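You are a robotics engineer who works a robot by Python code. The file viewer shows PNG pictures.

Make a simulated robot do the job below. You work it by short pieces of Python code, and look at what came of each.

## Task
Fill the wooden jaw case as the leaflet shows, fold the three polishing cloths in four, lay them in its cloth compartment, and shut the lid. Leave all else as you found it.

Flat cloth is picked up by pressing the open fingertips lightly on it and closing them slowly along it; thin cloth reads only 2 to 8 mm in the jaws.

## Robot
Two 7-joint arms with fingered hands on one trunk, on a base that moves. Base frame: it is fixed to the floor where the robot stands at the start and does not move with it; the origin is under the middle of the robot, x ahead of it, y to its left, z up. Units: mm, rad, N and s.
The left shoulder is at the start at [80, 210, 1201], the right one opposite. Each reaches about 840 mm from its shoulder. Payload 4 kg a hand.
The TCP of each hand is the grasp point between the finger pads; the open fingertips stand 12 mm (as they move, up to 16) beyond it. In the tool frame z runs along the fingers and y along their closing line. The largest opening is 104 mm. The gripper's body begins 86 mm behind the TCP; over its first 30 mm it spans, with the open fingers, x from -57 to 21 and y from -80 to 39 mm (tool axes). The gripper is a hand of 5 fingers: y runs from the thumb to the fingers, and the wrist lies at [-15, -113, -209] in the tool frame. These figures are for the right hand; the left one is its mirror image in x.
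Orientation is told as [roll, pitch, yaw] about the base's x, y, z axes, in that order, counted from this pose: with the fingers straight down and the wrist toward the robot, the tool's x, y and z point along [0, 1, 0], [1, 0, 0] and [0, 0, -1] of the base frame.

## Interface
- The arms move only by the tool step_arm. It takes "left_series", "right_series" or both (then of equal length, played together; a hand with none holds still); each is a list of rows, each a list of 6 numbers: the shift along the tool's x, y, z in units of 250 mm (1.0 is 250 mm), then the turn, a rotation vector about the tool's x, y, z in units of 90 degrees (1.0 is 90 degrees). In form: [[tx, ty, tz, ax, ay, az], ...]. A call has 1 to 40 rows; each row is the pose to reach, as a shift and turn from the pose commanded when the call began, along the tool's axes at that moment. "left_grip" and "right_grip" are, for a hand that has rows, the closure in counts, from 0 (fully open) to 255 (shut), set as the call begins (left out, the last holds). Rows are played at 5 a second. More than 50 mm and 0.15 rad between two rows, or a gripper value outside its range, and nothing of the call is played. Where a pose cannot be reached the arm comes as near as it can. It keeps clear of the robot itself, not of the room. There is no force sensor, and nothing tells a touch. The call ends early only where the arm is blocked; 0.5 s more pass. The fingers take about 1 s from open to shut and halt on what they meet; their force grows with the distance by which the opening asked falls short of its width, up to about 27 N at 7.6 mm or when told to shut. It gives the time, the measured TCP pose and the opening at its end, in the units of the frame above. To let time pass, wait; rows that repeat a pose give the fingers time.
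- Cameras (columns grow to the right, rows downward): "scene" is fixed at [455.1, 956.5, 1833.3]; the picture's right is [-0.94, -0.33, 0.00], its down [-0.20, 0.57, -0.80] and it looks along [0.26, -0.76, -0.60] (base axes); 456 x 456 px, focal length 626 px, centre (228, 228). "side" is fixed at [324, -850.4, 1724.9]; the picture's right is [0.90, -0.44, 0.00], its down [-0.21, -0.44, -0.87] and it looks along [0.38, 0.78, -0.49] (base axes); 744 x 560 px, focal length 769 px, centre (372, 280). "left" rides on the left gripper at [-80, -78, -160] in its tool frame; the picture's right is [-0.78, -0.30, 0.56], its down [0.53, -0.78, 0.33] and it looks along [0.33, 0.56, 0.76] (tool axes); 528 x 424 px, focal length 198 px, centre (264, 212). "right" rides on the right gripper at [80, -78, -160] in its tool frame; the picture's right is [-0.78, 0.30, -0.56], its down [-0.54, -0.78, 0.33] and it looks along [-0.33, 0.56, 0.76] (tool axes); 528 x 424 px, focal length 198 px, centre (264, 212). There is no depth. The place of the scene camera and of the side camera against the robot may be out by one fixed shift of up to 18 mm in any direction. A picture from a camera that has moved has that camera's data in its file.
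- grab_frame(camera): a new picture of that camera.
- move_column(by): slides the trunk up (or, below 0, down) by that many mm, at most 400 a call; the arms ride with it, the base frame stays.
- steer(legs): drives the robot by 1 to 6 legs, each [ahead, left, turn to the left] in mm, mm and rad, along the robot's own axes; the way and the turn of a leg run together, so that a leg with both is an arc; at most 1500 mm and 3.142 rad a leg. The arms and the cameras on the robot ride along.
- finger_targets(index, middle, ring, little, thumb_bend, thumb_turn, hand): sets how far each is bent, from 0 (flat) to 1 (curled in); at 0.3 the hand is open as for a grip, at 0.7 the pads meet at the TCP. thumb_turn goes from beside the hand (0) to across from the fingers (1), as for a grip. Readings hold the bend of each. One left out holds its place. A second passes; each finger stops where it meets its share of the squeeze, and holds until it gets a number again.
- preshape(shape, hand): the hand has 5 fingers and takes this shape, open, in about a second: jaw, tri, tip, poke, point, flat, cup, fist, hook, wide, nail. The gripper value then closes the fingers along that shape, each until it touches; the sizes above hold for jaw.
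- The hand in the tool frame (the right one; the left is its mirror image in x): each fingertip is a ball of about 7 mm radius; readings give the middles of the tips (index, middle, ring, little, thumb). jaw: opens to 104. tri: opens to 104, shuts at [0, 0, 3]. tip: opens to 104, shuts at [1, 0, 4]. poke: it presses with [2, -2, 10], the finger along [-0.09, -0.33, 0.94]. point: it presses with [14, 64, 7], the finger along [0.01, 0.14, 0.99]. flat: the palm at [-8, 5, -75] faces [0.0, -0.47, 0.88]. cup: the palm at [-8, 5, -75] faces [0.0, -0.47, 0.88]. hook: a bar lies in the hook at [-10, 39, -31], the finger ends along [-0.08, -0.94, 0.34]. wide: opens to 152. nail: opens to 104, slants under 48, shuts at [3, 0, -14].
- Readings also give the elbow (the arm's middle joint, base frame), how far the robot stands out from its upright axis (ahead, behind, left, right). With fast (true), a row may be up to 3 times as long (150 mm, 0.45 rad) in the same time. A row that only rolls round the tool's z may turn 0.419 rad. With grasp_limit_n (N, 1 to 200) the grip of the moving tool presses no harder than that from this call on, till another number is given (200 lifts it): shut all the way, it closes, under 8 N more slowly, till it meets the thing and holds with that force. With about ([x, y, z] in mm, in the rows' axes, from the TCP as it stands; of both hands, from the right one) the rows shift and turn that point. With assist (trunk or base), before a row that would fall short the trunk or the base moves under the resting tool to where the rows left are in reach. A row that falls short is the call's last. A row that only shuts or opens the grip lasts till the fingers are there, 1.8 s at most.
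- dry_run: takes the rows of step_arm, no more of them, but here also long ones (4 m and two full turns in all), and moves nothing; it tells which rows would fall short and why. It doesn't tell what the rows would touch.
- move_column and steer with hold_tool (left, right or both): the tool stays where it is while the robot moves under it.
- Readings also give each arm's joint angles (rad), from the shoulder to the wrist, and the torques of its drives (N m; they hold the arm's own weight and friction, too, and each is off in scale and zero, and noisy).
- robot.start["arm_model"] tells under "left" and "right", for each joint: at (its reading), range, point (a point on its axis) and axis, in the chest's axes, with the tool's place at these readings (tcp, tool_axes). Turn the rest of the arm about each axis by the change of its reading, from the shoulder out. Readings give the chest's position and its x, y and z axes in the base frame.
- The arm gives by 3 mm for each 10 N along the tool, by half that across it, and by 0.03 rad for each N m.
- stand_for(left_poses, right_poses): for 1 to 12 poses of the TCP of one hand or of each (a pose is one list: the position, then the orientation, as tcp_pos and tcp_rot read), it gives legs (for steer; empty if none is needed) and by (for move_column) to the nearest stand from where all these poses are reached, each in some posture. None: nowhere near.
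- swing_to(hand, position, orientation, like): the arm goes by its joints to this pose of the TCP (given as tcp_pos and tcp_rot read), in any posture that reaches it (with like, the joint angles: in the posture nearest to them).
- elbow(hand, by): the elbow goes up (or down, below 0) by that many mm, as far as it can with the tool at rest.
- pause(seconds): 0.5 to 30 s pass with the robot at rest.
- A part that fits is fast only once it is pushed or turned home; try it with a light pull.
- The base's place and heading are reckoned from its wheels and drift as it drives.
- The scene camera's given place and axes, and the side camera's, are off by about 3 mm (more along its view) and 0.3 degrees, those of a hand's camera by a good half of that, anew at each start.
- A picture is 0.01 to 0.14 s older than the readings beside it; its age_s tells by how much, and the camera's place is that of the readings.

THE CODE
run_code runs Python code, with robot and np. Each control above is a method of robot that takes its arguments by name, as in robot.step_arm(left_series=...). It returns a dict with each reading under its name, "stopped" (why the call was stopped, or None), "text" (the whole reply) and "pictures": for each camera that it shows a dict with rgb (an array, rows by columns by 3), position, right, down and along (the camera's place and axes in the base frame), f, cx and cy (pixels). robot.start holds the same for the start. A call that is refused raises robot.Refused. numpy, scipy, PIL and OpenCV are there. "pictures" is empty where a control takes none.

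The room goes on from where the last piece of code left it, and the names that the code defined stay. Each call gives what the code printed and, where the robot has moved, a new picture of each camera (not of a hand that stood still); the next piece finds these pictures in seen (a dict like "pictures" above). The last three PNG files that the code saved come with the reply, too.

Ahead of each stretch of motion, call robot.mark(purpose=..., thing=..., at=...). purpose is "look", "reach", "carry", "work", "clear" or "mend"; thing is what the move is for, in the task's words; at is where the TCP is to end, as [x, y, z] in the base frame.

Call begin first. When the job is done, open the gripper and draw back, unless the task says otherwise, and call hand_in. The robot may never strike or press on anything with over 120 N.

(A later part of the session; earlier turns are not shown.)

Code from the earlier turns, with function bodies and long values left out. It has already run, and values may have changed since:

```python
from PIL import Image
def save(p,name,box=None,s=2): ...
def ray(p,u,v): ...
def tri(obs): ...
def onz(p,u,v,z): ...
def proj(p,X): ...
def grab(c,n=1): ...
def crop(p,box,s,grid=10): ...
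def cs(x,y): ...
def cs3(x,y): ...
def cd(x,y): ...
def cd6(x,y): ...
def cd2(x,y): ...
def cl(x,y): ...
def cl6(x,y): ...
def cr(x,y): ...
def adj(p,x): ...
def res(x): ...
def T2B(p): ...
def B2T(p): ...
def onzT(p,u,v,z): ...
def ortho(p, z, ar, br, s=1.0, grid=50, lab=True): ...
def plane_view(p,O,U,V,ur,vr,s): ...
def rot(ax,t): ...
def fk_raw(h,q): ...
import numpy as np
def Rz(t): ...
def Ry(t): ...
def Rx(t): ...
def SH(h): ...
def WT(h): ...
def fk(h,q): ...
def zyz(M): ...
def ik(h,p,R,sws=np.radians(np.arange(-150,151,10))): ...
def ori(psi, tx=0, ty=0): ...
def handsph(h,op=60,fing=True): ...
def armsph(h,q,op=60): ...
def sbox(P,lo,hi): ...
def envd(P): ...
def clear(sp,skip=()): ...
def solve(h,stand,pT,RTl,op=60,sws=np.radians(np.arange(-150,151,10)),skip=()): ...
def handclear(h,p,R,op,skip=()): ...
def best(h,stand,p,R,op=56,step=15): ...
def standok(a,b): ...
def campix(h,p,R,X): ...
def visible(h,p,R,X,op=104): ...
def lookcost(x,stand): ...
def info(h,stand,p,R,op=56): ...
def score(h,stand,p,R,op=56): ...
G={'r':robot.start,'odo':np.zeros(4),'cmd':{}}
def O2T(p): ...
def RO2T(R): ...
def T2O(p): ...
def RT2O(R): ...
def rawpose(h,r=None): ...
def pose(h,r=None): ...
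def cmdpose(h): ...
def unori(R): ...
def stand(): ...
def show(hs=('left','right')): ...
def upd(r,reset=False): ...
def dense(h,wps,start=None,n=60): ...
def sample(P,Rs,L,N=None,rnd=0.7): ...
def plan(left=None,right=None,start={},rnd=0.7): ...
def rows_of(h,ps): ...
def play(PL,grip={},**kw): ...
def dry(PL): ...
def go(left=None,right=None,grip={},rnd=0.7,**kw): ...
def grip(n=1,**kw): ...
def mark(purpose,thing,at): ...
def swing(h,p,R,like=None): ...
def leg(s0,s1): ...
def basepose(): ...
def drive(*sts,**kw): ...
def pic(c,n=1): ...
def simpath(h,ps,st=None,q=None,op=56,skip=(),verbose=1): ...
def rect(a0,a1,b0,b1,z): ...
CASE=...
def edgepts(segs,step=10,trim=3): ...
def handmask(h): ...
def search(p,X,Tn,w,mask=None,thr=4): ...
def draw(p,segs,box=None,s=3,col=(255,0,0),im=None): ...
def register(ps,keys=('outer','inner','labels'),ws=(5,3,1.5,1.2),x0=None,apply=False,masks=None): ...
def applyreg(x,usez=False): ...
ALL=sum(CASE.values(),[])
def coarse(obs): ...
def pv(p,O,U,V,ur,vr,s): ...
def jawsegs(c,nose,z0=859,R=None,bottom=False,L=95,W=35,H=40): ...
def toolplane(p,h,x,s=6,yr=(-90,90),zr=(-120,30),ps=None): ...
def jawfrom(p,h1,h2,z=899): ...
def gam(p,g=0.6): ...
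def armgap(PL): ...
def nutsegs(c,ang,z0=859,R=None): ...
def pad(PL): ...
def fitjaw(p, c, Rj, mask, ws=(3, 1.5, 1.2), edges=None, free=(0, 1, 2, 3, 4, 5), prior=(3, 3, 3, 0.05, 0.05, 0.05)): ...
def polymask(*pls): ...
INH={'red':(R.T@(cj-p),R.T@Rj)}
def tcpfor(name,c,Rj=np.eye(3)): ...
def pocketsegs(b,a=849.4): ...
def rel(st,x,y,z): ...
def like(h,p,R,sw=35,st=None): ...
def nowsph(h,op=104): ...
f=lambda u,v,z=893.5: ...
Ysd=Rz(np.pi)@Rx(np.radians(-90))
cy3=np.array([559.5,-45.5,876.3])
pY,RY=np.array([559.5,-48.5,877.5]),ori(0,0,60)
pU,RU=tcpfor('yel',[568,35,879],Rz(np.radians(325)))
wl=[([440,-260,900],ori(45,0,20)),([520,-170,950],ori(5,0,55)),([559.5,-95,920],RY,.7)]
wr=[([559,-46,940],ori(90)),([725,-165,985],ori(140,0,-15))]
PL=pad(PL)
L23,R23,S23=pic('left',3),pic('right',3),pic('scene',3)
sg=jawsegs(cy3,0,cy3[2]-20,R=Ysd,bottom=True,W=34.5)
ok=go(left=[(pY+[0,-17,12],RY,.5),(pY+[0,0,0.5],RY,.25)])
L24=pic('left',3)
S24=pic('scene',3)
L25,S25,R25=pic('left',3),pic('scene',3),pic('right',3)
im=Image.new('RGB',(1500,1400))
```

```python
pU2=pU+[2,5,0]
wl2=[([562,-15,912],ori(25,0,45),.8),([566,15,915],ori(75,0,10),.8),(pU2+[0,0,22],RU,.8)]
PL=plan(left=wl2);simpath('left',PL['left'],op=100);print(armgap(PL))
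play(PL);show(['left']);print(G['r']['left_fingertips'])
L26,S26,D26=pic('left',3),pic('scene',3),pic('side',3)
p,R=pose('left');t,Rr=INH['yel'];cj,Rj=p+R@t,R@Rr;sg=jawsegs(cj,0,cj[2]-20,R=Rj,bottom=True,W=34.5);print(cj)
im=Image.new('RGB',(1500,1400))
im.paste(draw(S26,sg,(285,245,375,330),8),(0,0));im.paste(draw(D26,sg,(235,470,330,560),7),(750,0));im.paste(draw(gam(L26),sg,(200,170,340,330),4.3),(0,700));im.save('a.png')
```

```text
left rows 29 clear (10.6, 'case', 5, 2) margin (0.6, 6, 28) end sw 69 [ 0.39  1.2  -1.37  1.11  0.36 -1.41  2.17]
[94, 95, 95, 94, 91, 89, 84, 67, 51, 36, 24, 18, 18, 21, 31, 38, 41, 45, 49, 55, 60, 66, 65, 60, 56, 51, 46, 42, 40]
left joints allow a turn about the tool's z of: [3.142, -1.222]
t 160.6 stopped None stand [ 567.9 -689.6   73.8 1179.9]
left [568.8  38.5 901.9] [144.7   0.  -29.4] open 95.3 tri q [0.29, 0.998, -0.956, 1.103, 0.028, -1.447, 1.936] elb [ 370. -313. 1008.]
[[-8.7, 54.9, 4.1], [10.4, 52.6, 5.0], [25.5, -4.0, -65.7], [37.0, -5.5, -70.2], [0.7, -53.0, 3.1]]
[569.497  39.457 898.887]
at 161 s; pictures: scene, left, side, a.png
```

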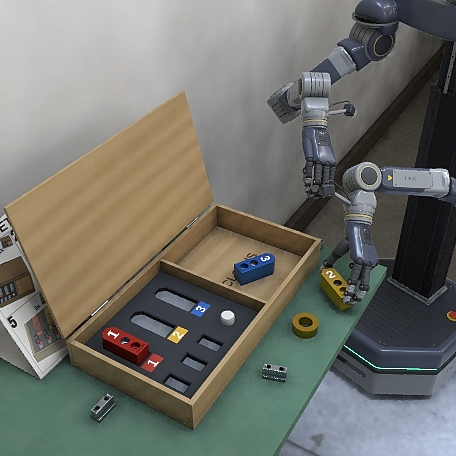

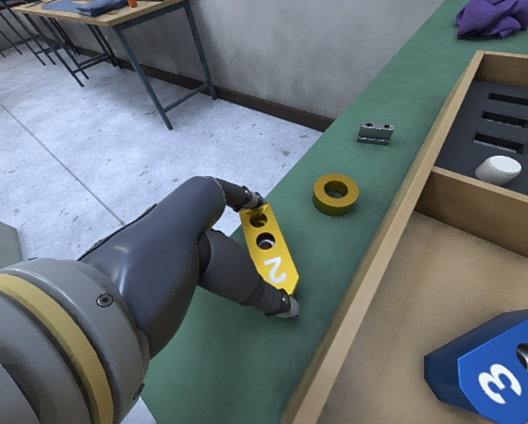

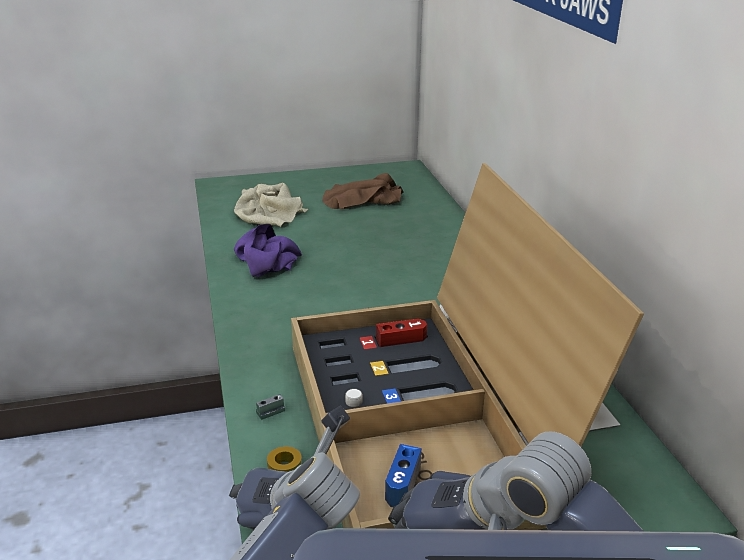

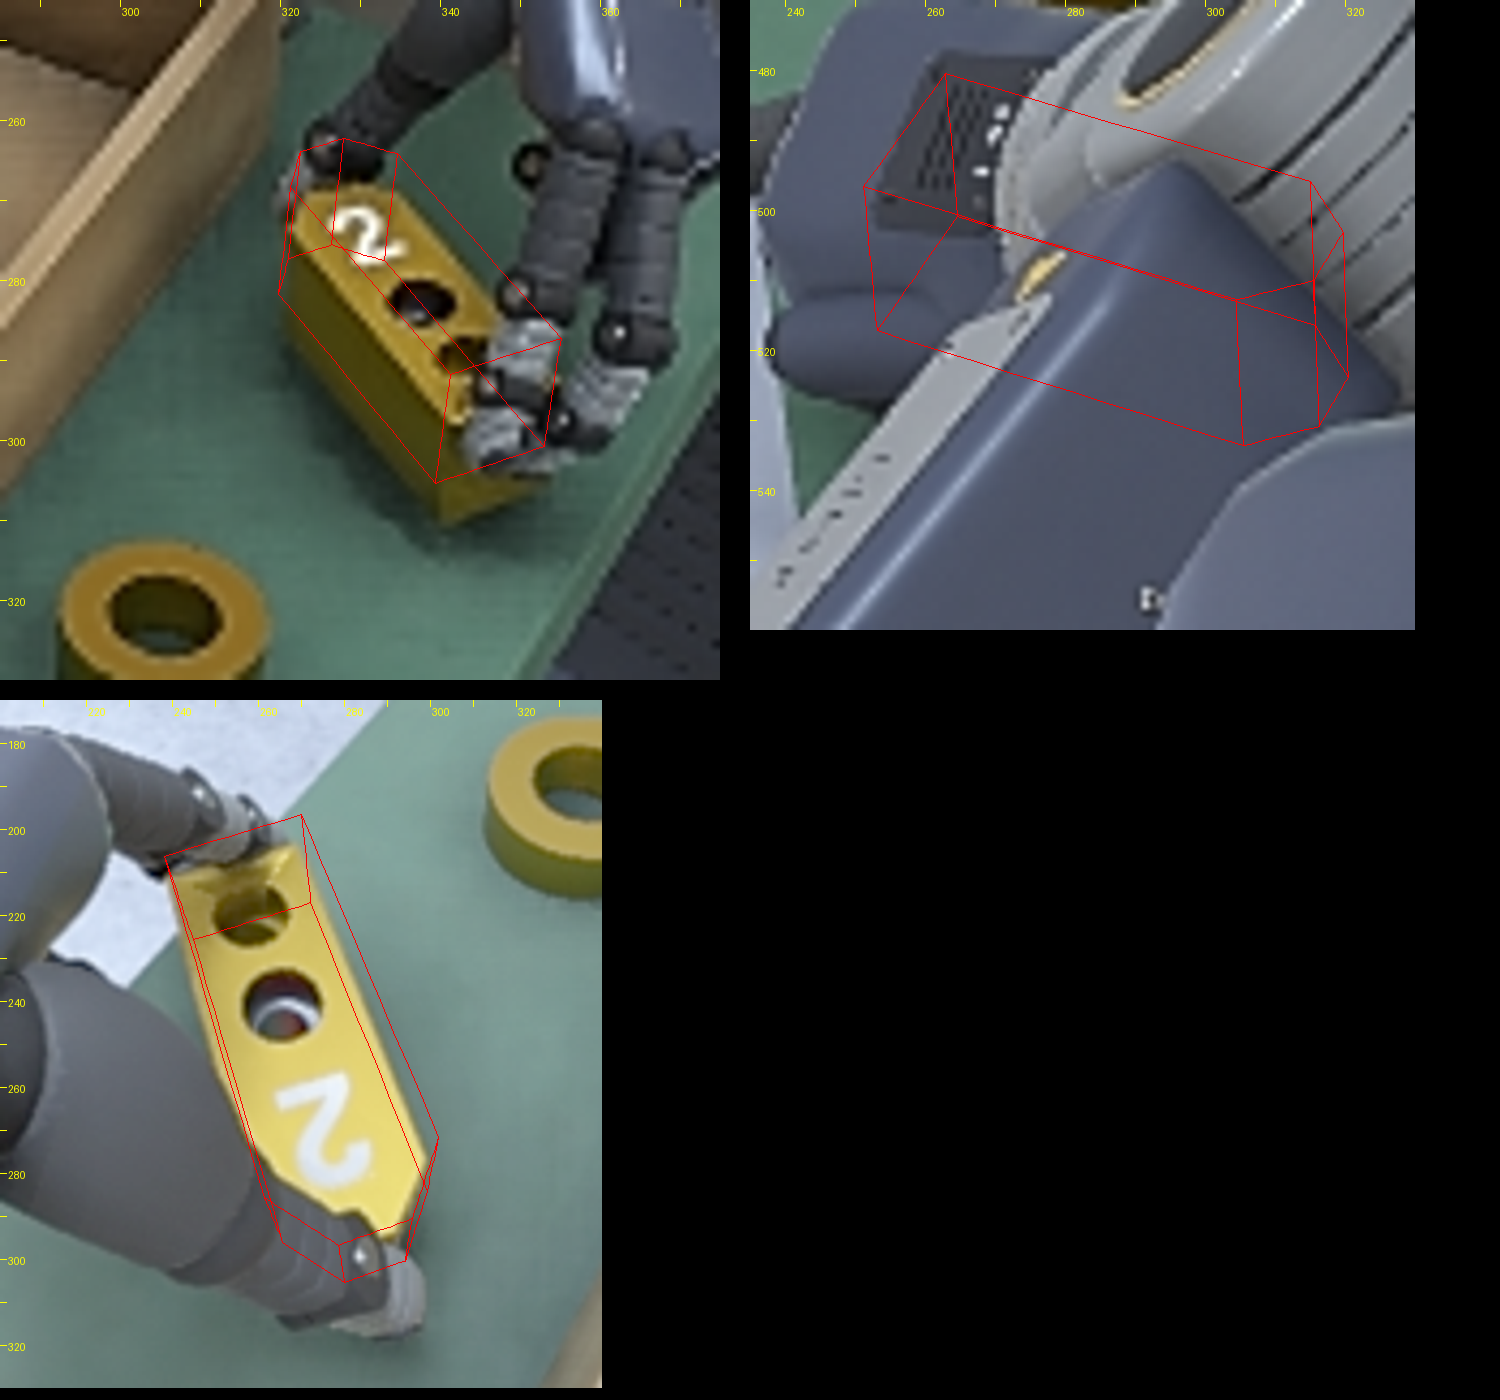

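```python
p,R=cmdpose('left')
go(left=[(p+[0,0,-8],R,.25)])
grip(left=0)
wl=[(p+[-10,-10,45],R,.7),([470,-170,960],ori(75,0,10))]
Rn=ori(175,0,-30)
wr=[([684,-110,935],Rn)]
PL=plan(left=wl);simpath('left',PL['left'],op=100);print(armgap(PL))
play(PL);show(['left'])
S27,L27=pic('scene',3),pic('left',3)
crop(S27,(285,245,375,330),8).save('a.png')
```

```text
left joints allow a turn about the tool's z of: [3.142, -1.222]
t 161.5 stopped None stand [ 568.  -689.6   73.8 1179.9]
left [567.6  38.2 893.7] [145.1   0.1 -29.9] open 95.0 tri q [0.288, 0.983, -0.958, 1.098, 0.016, -1.433, 1.955] elb [ 369. -315. 1004.]
left joints allow a turn about the tool's z of: [3.142, -1.222]
t 166.6 stopped None stand [ 566.7 -689.2   73.8 1181.4]
left [567.4  38.  894. ] [145.1   0.1 -29.9] open 98.1 tri q [0.288, 0.983, -0.958, 1.096, 0.016, -1.433, 1.953] elb [ 369. -315. 1004.]
left rows 14 clear (23.2, 'case', 6, 0) margin (0.22, 6, 13) end sw 45 [ 0.9   0.89 -1.13  2.04  0.46 -1.78  0.53]
[38, 45, 57, 70, 84, 81, 73, 69, 72, 81, 95, 109, 109, 111]
left joints allow a turn about the tool's z of: [3.665, -0.524]
t 169.9 stopped None stand [ 567.1 -690.1   73.8 1181.2]
left [ 470.1 -170.3  957.7] [74.8  0.3 10.4] open 102.4 tri q [0.953, 1.025, -1.253, 2.04, 0.564, -1.721, 0.654] elb [ 216. -371. 1020.]
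at 170 s; pictures: scene, left, side, a.png
```

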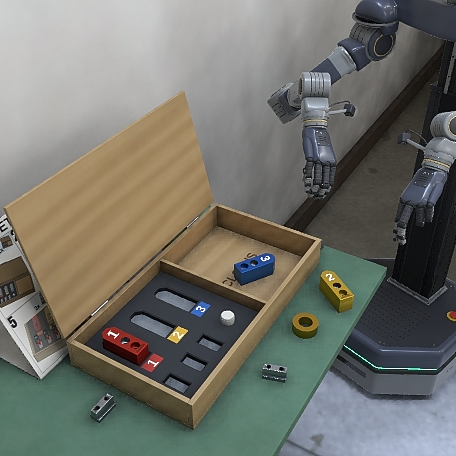

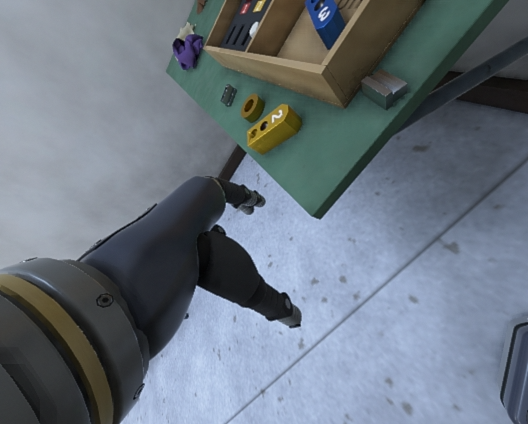

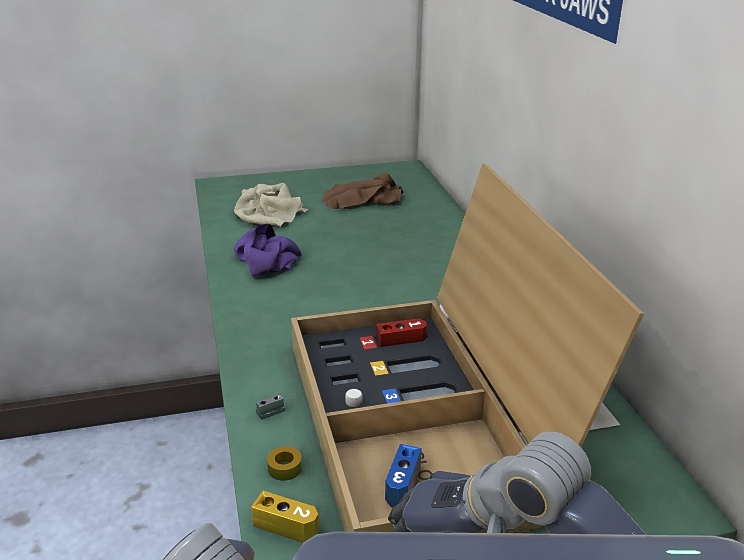

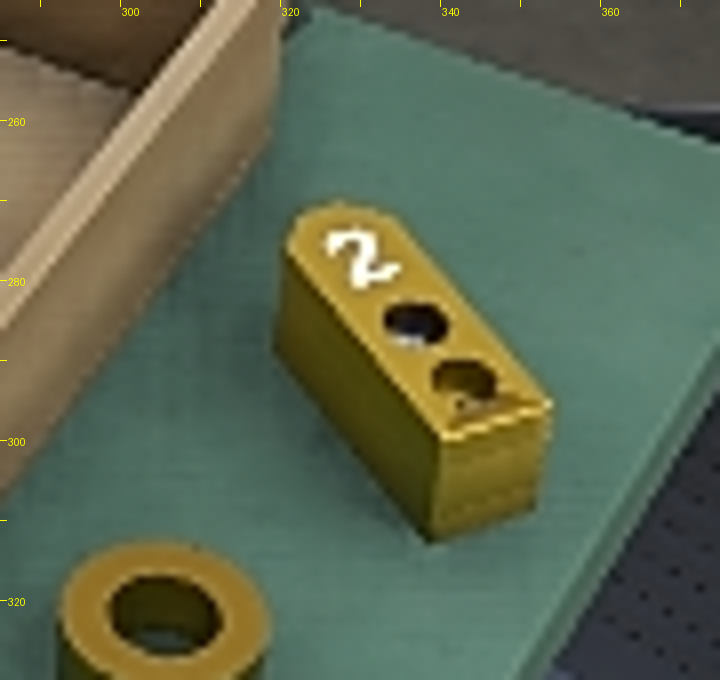

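```python
def nutmodel(o,R):
    cs_=[(-10.5,0),(10.5,0),(10.5,8.5),(7,8.5),(7,25),(-7,25),(-7,8.5),(-10.5,8.5)];s=[]
    for x in(-23,23):s+=[((x,*cs_[i]),(x,*cs_[(i+1)%8])) for i in range(8)]
    s+=[((-23,*c),(23,*c)) for c in cs_]
    return [(np.array(o)+R@np.array(a),np.array(o)+R@np.array(b)) for a,b in s]
def sidenut(edge,axis):
    # edge: middle of the flange edge that lies on the table; top face points to axis-90
    R=Rz(np.radians(axis))@Rx(np.radians(102));o=np.array([edge[0],edge[1],859.])+R@[0,10.5,0];return o,R
R27=pic('right',3)
o,Rn_=sidenut((669,-83),85);sg=nutmodel(o,Rn_);print(o,Rn_)
im=Image.new('RGB',(1500,1000))
im.paste(draw(gam(L27),sg+CASE['near'][:1],(340,50,430,130),8),(0,0));im.paste(draw(gam(R27),sg+CASE['near'][:1],(200,180,280,250),9),(750,0));im.paste(draw(gam(L23),sg,(250,130,310,190),6),(0,640));im.save('a.png')
```

```text
[671.175 -83.19  869.271] [[ 0.087  0.207  0.974]
 [ 0.996 -0.018 -0.085]
 [ 0.     0.978 -0.208]]
at 170 s; pictures: a.png
```

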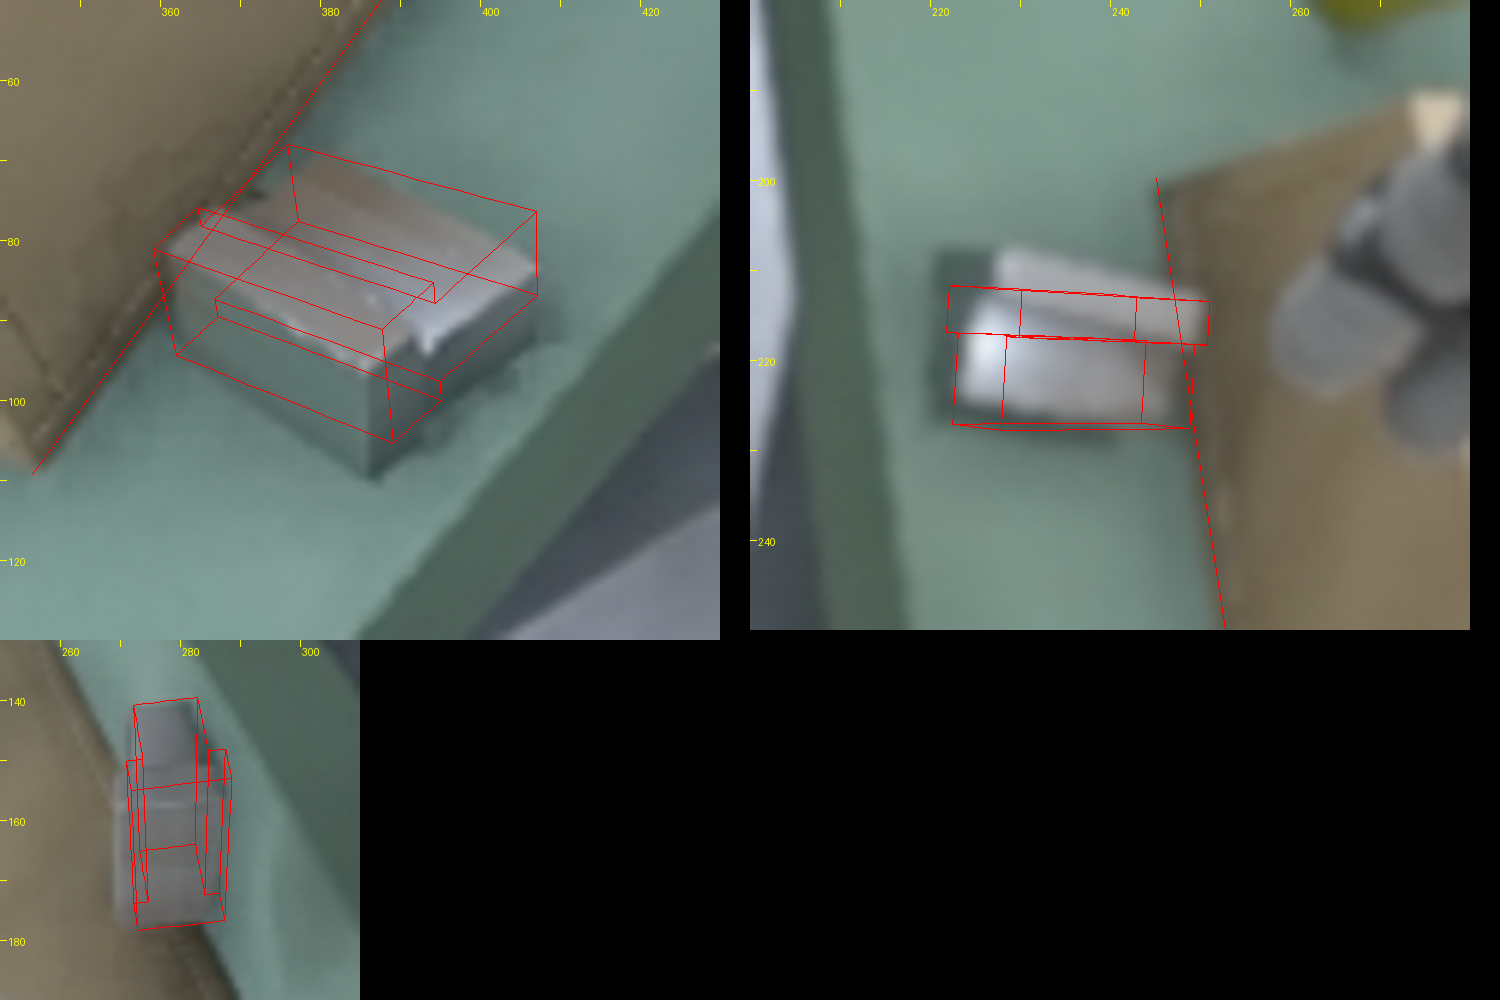

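```python
RN=ori(-12,0,22);pN=np.array([679,-88,873.])
print(handclear('left',pN,RN,42),handclear('left',pN,RN,42,skip=('table',)))
wr=[([830,-280,1000],ori(100))]
wl=[([590,-130,960],ori(20,0,18)),(pN+[0,-8,35],RN,.8)]
PL=pad({**plan(left=wl),**plan(right=wr)})
simpath('left',PL['left'],op=42);simpath('right',PL['right'],op=60);print(armgap(PL));dry(PL)
mark('mend','T-nut',pN)
play(PL,{'left':150});show()
L28=pic('left',3);o,Rn_=sidenut((666.5,-82),78);sg=nutmodel(o,Rn_)
draw(gam(L28),sg+CASE['near'][:1],(200,170,350,320),7).save('a.png')
```

```text
(0.3, 'table', 0) (7.8, 'case', 13)
left rows 14 clear (31.9, 'case', 6, 13) margin (0.31, 6, 0) end sw 54 [ 0.49  1.08 -1.14  1.28  1.27 -1.12 -1.05]
right rows 14 clear (97.5, 'case', 3, 0) margin (0.21, 6, 13) end sw 33 [ 0.61  0.87 -0.79  1.99  0.76 -1.8   0.23]
[110, 114, 123, 134, 148, 164, 181, 186, 173, 163, 154, 147, 142, 141]
['every row is in reach']
left joints allow a turn about the tool's z of: [2.094, -4.014] | right joints allow a turn about the tool's z of: [2.443, -3.316]
t 173.9 stopped None stand [ 566.9 -690.3   73.8 1180.7]
left [680.4 -96.6 906.4] [-12.1   0.2  21.7] open 42.3 tri q [0.508, 1.141, -1.234, 1.279, 1.347, -1.061, -1.025] elb [ 308. -297. 1048.]
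right [ 830.1 -279.2 1001.8] [100.3  -0.2   0. ] open 64.6 jaw q [0.637, 0.895, -0.815, 1.991, 0.794, -1.784, 0.241] elb [ 978. -549.  981.]
at 174 s; pictures: scene, right, left, side, a.png
```

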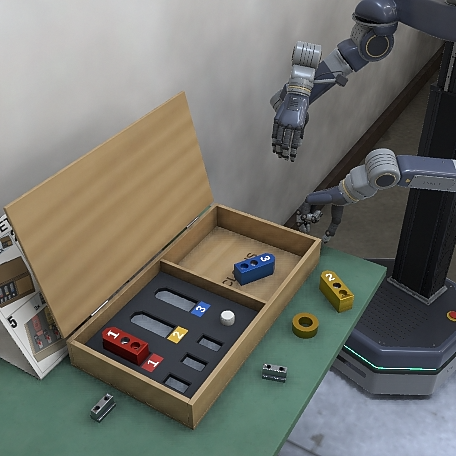

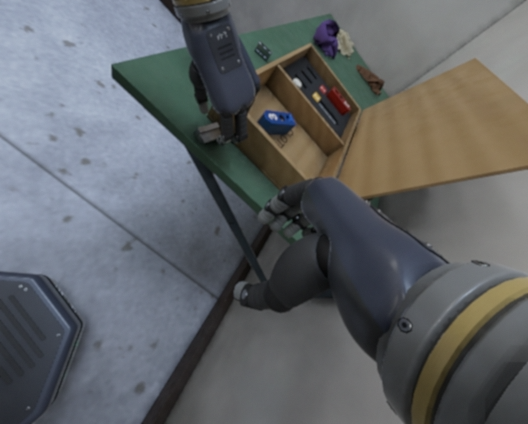

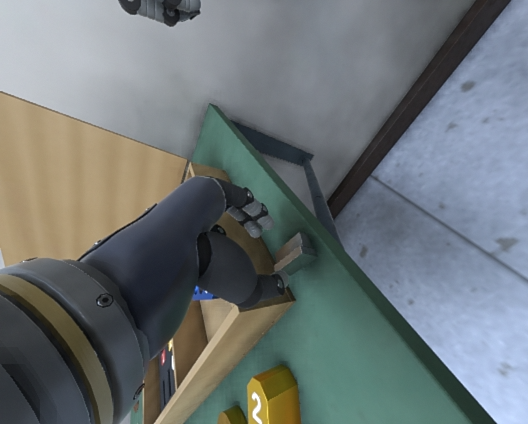

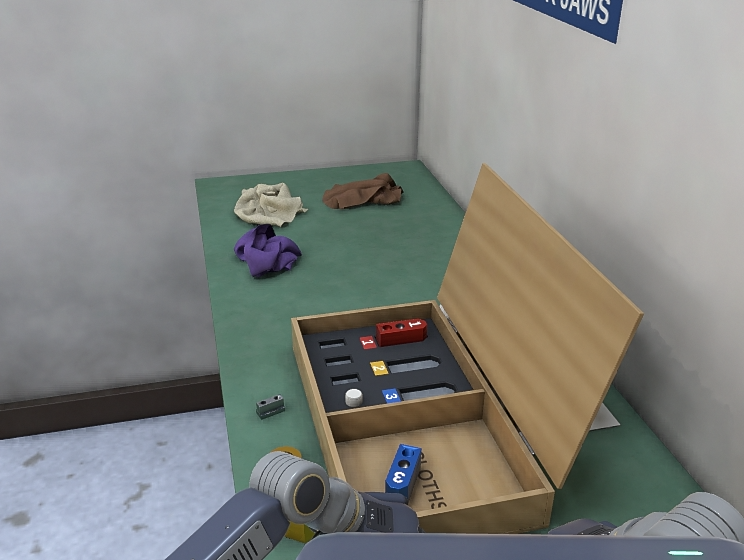

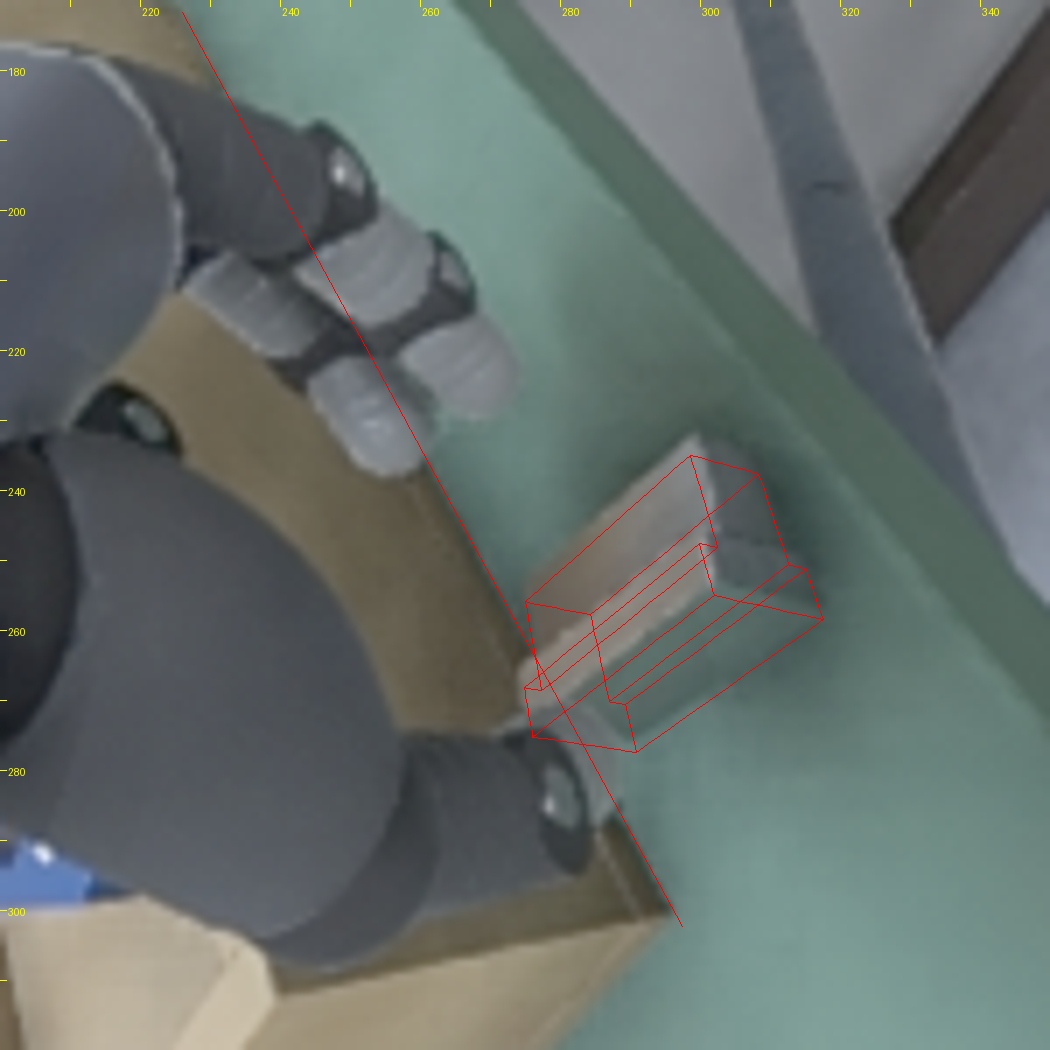

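```python
G['cmd'].pop('left')
pN=np.array([681,-87,873.5])
ok=go(left=[(pN,RN,.35)])
grip(left=255,n=2,grasp_limit_n=8);print(G['r']['left_fingertips'])
L29=pic('left',2)
go(left=[(pN+[-10,0,5],RN,.4),([620,-80,879],RN,.6),([550,-62,879],RN,.6),([550,-62,873.5],RN,.3)]);print(G['r']['left_fingertips'])
L30=pic('left',2)
im=Image.new('RGB',(1500,700))
for i,p in enumerate((L29,L30)):im.paste(crop(gam(p),(200,170,350,310),5),(750*i,0))
im.save('a.png')
```

```text
left joints allow a turn about the tool's z of: [2.094, -4.014]
t 175.1 stopped None stand [ 566.9 -690.7   73.8 1181.1]
left [679.5 -87.1 875.8] [-12.   -0.2  22.3] open 42.1 tri q [0.496, 1.093, -1.255, 1.206, 1.351, -0.993, -1.112] elb [ 314. -305. 1035.]
left joints allow a turn about the tool's z of: [2.094, -4.014]
t 176.6 stopped None stand [ 566.6 -690.8   73.8 1179.8]
left [681.6 -87.  877.2] [-11.8  -0.6  22.5] open 21.5 tri q [0.494, 1.093, -1.251, 1.206, 1.353, -0.991, -1.112] elb [ 314. -305. 1035.]
[[-8.4, 17.2, 5.2], [9.0, 19.2, 4.5], [25.6, -6.4, -54.8], [35.5, -7.5, -62.2], [-0.4, -23.0, 2.9]]
left joints allow a turn about the tool's z of: [2.094, -4.712]
t 178.5 stopped None stand [ 565.6 -691.7   73.8 1179.5]
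left [549.3 -64.5 875.7] [-12.   -0.1  22.7] open 21.6 tri q [0.805, 1.056, -1.222, 1.255, 1.478, -1.143, -1.396] elb [ 241. -344. 1025.]
[[-9.5, 15.2, 3.8], [9.5, 14.7, 2.2], [26.1, -5.0, -65.2], [37.4, -4.9, -69.7], [0.6, -21.8, 3.7]]
at 179 s; pictures: scene, left, side, a.png
```

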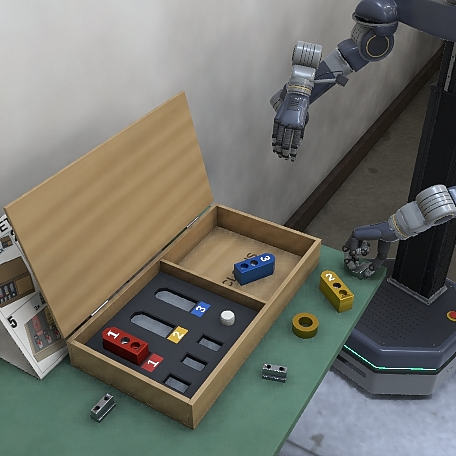

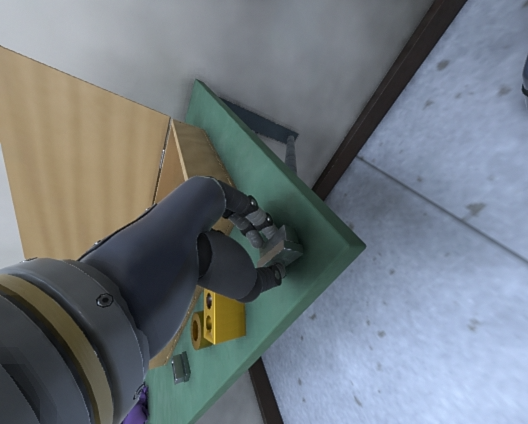

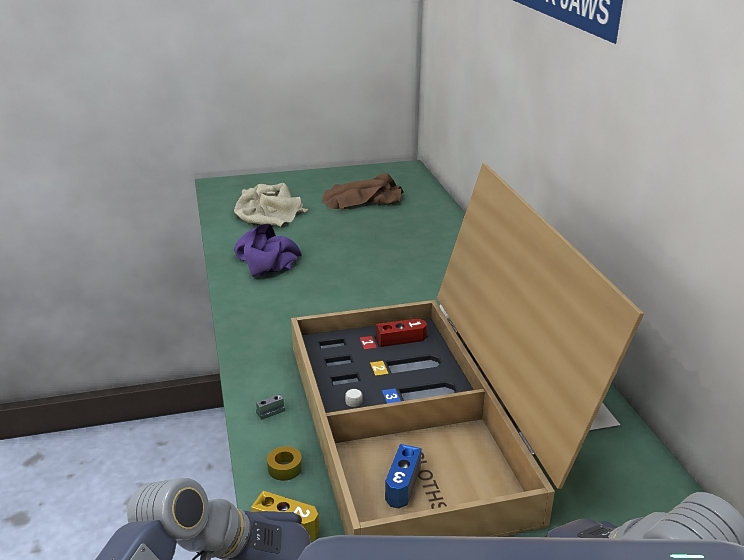

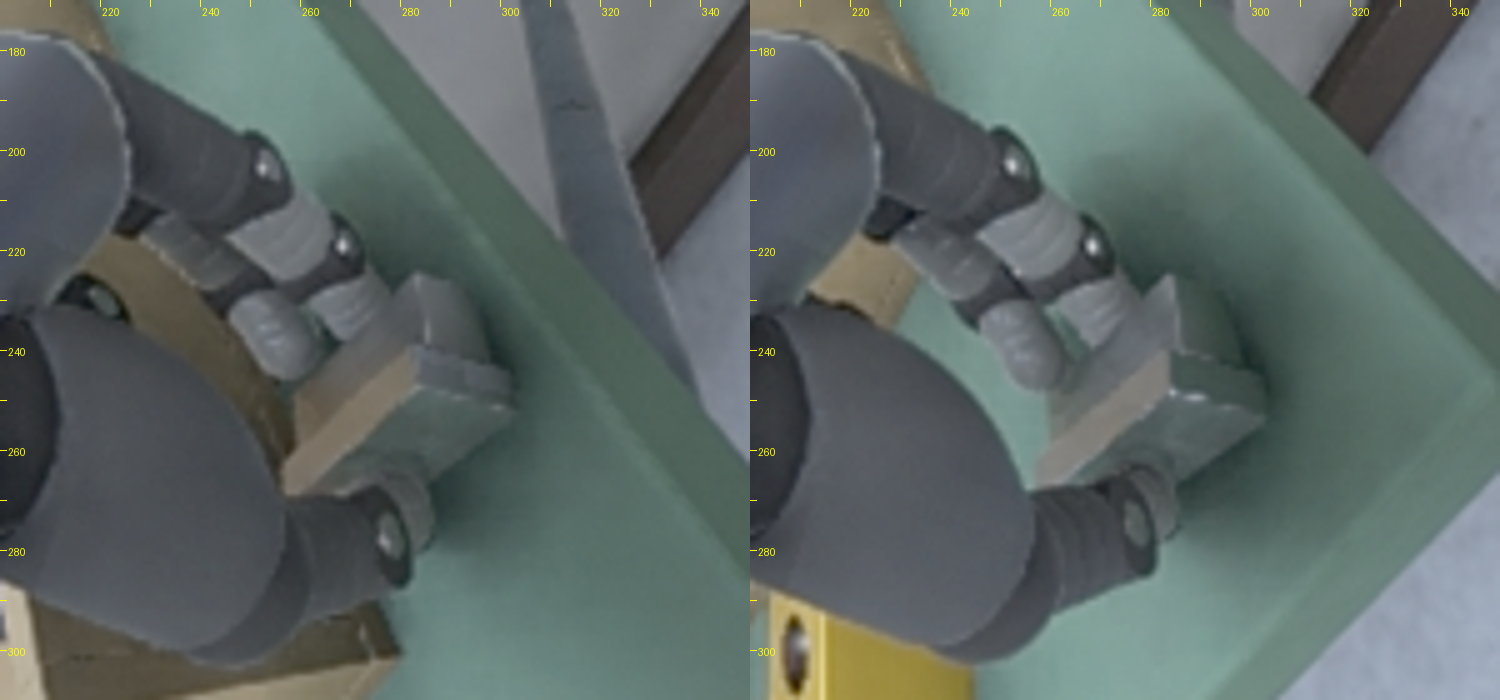

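```python
RN2=ori(0,0,22)
go(left=[([546,-73,874],RN2,.3)])
upd(robot.preshape(shape='tip',hand='left'));print(G['r']['left_fingertips'])
RM=ori(90,0,50);pM=np.array([546,-70,872.])
print(handclear('left',pM,RM,66,skip=('table',)))
wl=[([546,-78,925],ori(10,0,25),.8),([560,-80,935],ori(60,0,40)),(pM+[18,0,35],RM)]
PL=plan(left=wl);simpath('left',PL['left'],op=70);print(armgap(PL))
play(PL,{'left':85});show(['left']);print(G['r']['left_fingertips'])
L31,S31=pic('left',3),pic('scene',3);o,Rn_=sidenut((532,-70),90);sg=nutmodel(o,Rn_)
draw(gam(L31),sg,(200,170,350,320),7).save('a.png');draw(S31,sg,(320,220,400,300),9).save('b.png')
```

```text
left joints allow a turn about the tool's z of: [2.443, -4.363]
t 180.2 stopped None stand [ 566.4 -690.6   73.8 1179.3]
left [543.8 -72.9 878.2] [-0.2 -0.3 22.5] open 21.5 tri q [0.873, 1.025, -1.281, 1.407, 1.3, -1.049, -1.084] elb [ 228. -357. 1020.]
[[-0.9, 57.0, 2.8], [9.4, -2.2, -45.0], [25.5, -6.0, -59.1], [36.8, -8.1, -64.0], [0.0, -55.9, 3.2]]
(14.2, 'case', 15)
left rows 15 clear (10.0, 'table', 0, 0) margin (0.12, 6, 14) end sw 57 [ 0.02  1.09 -1.16  0.98 -0.06 -1.89  0.63]
[261, 252, 244, 239, 234, 208, 183, 158, 134, 112, 95, 85, 76, 61, 58]
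left joints allow a turn about the tool's z of: [1.745, -0.873]
t 186.7 stopped None stand [ 568.5 -689.2   73.8 1179.7]
left [562.2 -70.6 905.8] [90.3 -0.5 50. ] open 67.7 tip q [0.051, 1.126, -1.267, 0.993, 0.035, -1.887, 0.681] elb [ 432. -290. 1044.]
[[-1.0, 41.5, 4.8], [9.5, -3.9, -46.5], [25.0, -7.6, -56.2], [35.9, -8.0, -62.2], [-0.2, -42.5, 2.2]]
at 187 s; pictures: scene, left, side, a.png, b.png
```

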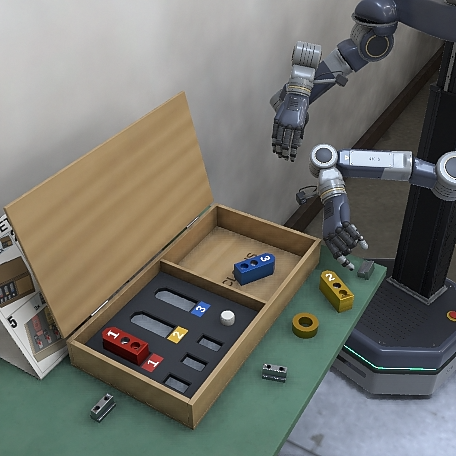

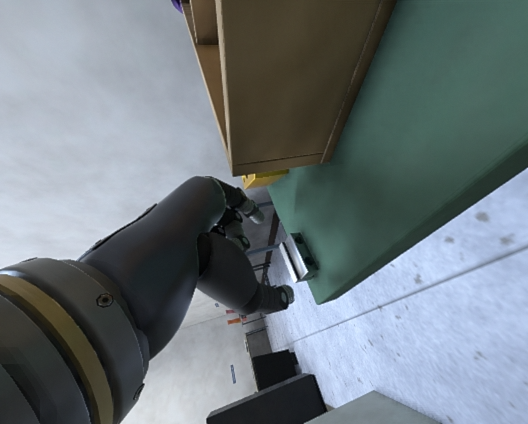

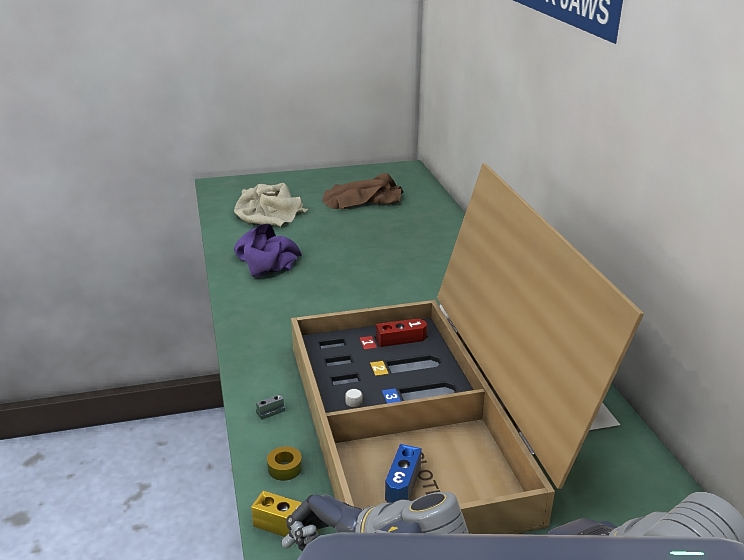

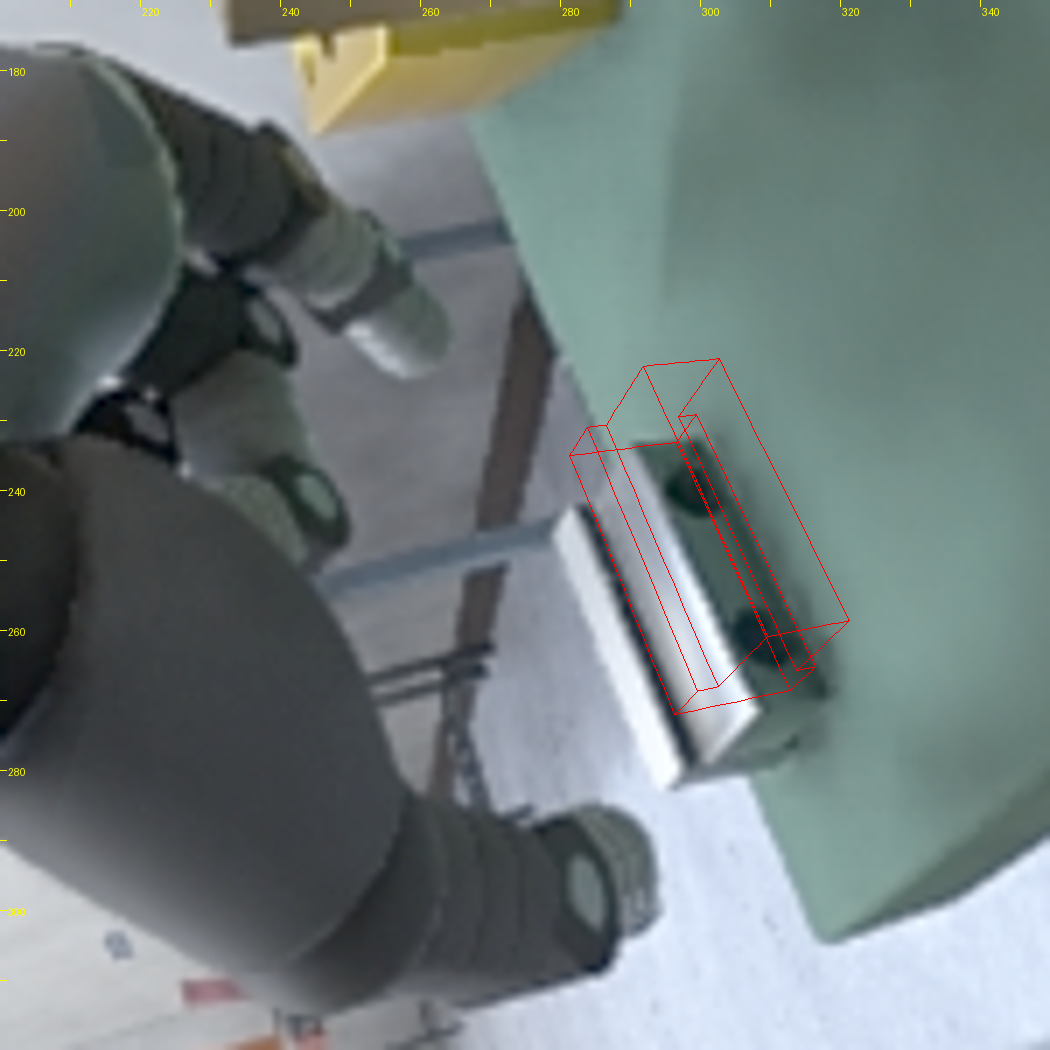

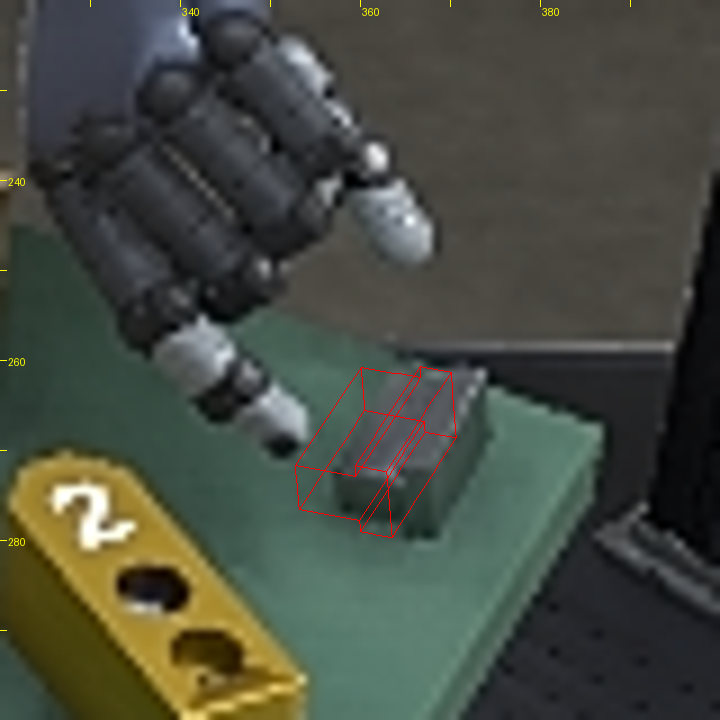

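```python
f=lambda x,y,z:onzT(L31,200+x/7,170+y/7,z);g=lambda x,y,z:onzT(S31,320+x/9,220+y/9,z)
print('stem top edge',f(632,443,876),f(757,712,876),'scene',g(334,470,876),g(425,365,876))
print('flange top edge',f(553,530,880),f(673,787,880),'scene',g(428,468,880),g(487,370,880))
print(B2T(tri([(L31,200+632/7,170+443/7),(S31,320+334/9,220+470/9)])[0]),B2T(tri([(L31,200+553/7,170+530/7),(S31,320+428/9,220+468/9)])[0]))
print('corner',f(828,943,859),g(603,430,859))
```

```text
stem top edge [555.5 -57.2 876. ] [ 558.  -101.7  876. ] scene [549.3 -44.7 876. ] [544.3 -96.5 876. ]
flange top edge [513.3 -49.  880. ] [524.  -99.9 880. ] scene [527.7 -53.3 880. ] [528.5 -98.2 880. ]
[549.69  -52.194 872.   ] [526.399 -53.177 882.5  ]
corner [ 503.7 -124.6  859. ] [ 499.9 -115.9  859. ]
at 187 s; pictures: none, as the robot has not moved
```

```python
G['cmd'].pop('left')
pM=np.array([541.5,-76.5,873.5])
go(left=[(pM+[6,-1,12],RM,.5),(pM,RM,.25)])
L32,S32=pic('left',2),pic('scene',3)
grip(left=255,n=2,grasp_limit_n=12);print(G['r']['left_fingertips'])
L33,S33=pic('left',2),pic('scene',3)
im=Image.new('RGB',(1500,1400))
for i,p in enumerate((L32,L33)):im.paste(crop(gam(p),(200,170,350,310),5),(750*i,0))
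for i,p in enumerate((S32,S33)):im.paste(crop(gam(p),(325,230,400,300),10),(750*i,700))
im.save('a.png')
```

```text
left joints allow a turn about the tool's z of: [1.92, -0.873]
t 187.8 stopped None stand [ 567.8 -690.4   73.8 1180.1]
left [541.6 -76.6 874.6] [89.7  0.3 49.9] open 67.7 tip q [0.12, 1.065, -1.321, 1.04, 0.033, -1.857, 0.721] elb [ 409. -297. 1034.]
left joints allow a turn about the tool's z of: [1.92, -0.873]
t 189.9 stopped None stand [ 567.7 -690.4   73.8 1180.1]
left [541.7 -76.7 874.8] [89.7  0.3 49.8] open 40.9 tip q [0.12, 1.065, -1.321, 1.042, 0.033, -1.857, 0.723] elb [ 409. -297. 1034.]
[[-0.1, 25.9, 4.3], [9.3, -3.9, -54.9], [25.3, -7.0, -62.6], [35.6, -7.0, -68.0], [0.8, -29.0, 3.0]]
at 190 s; pictures: scene, left, side, a.png
```

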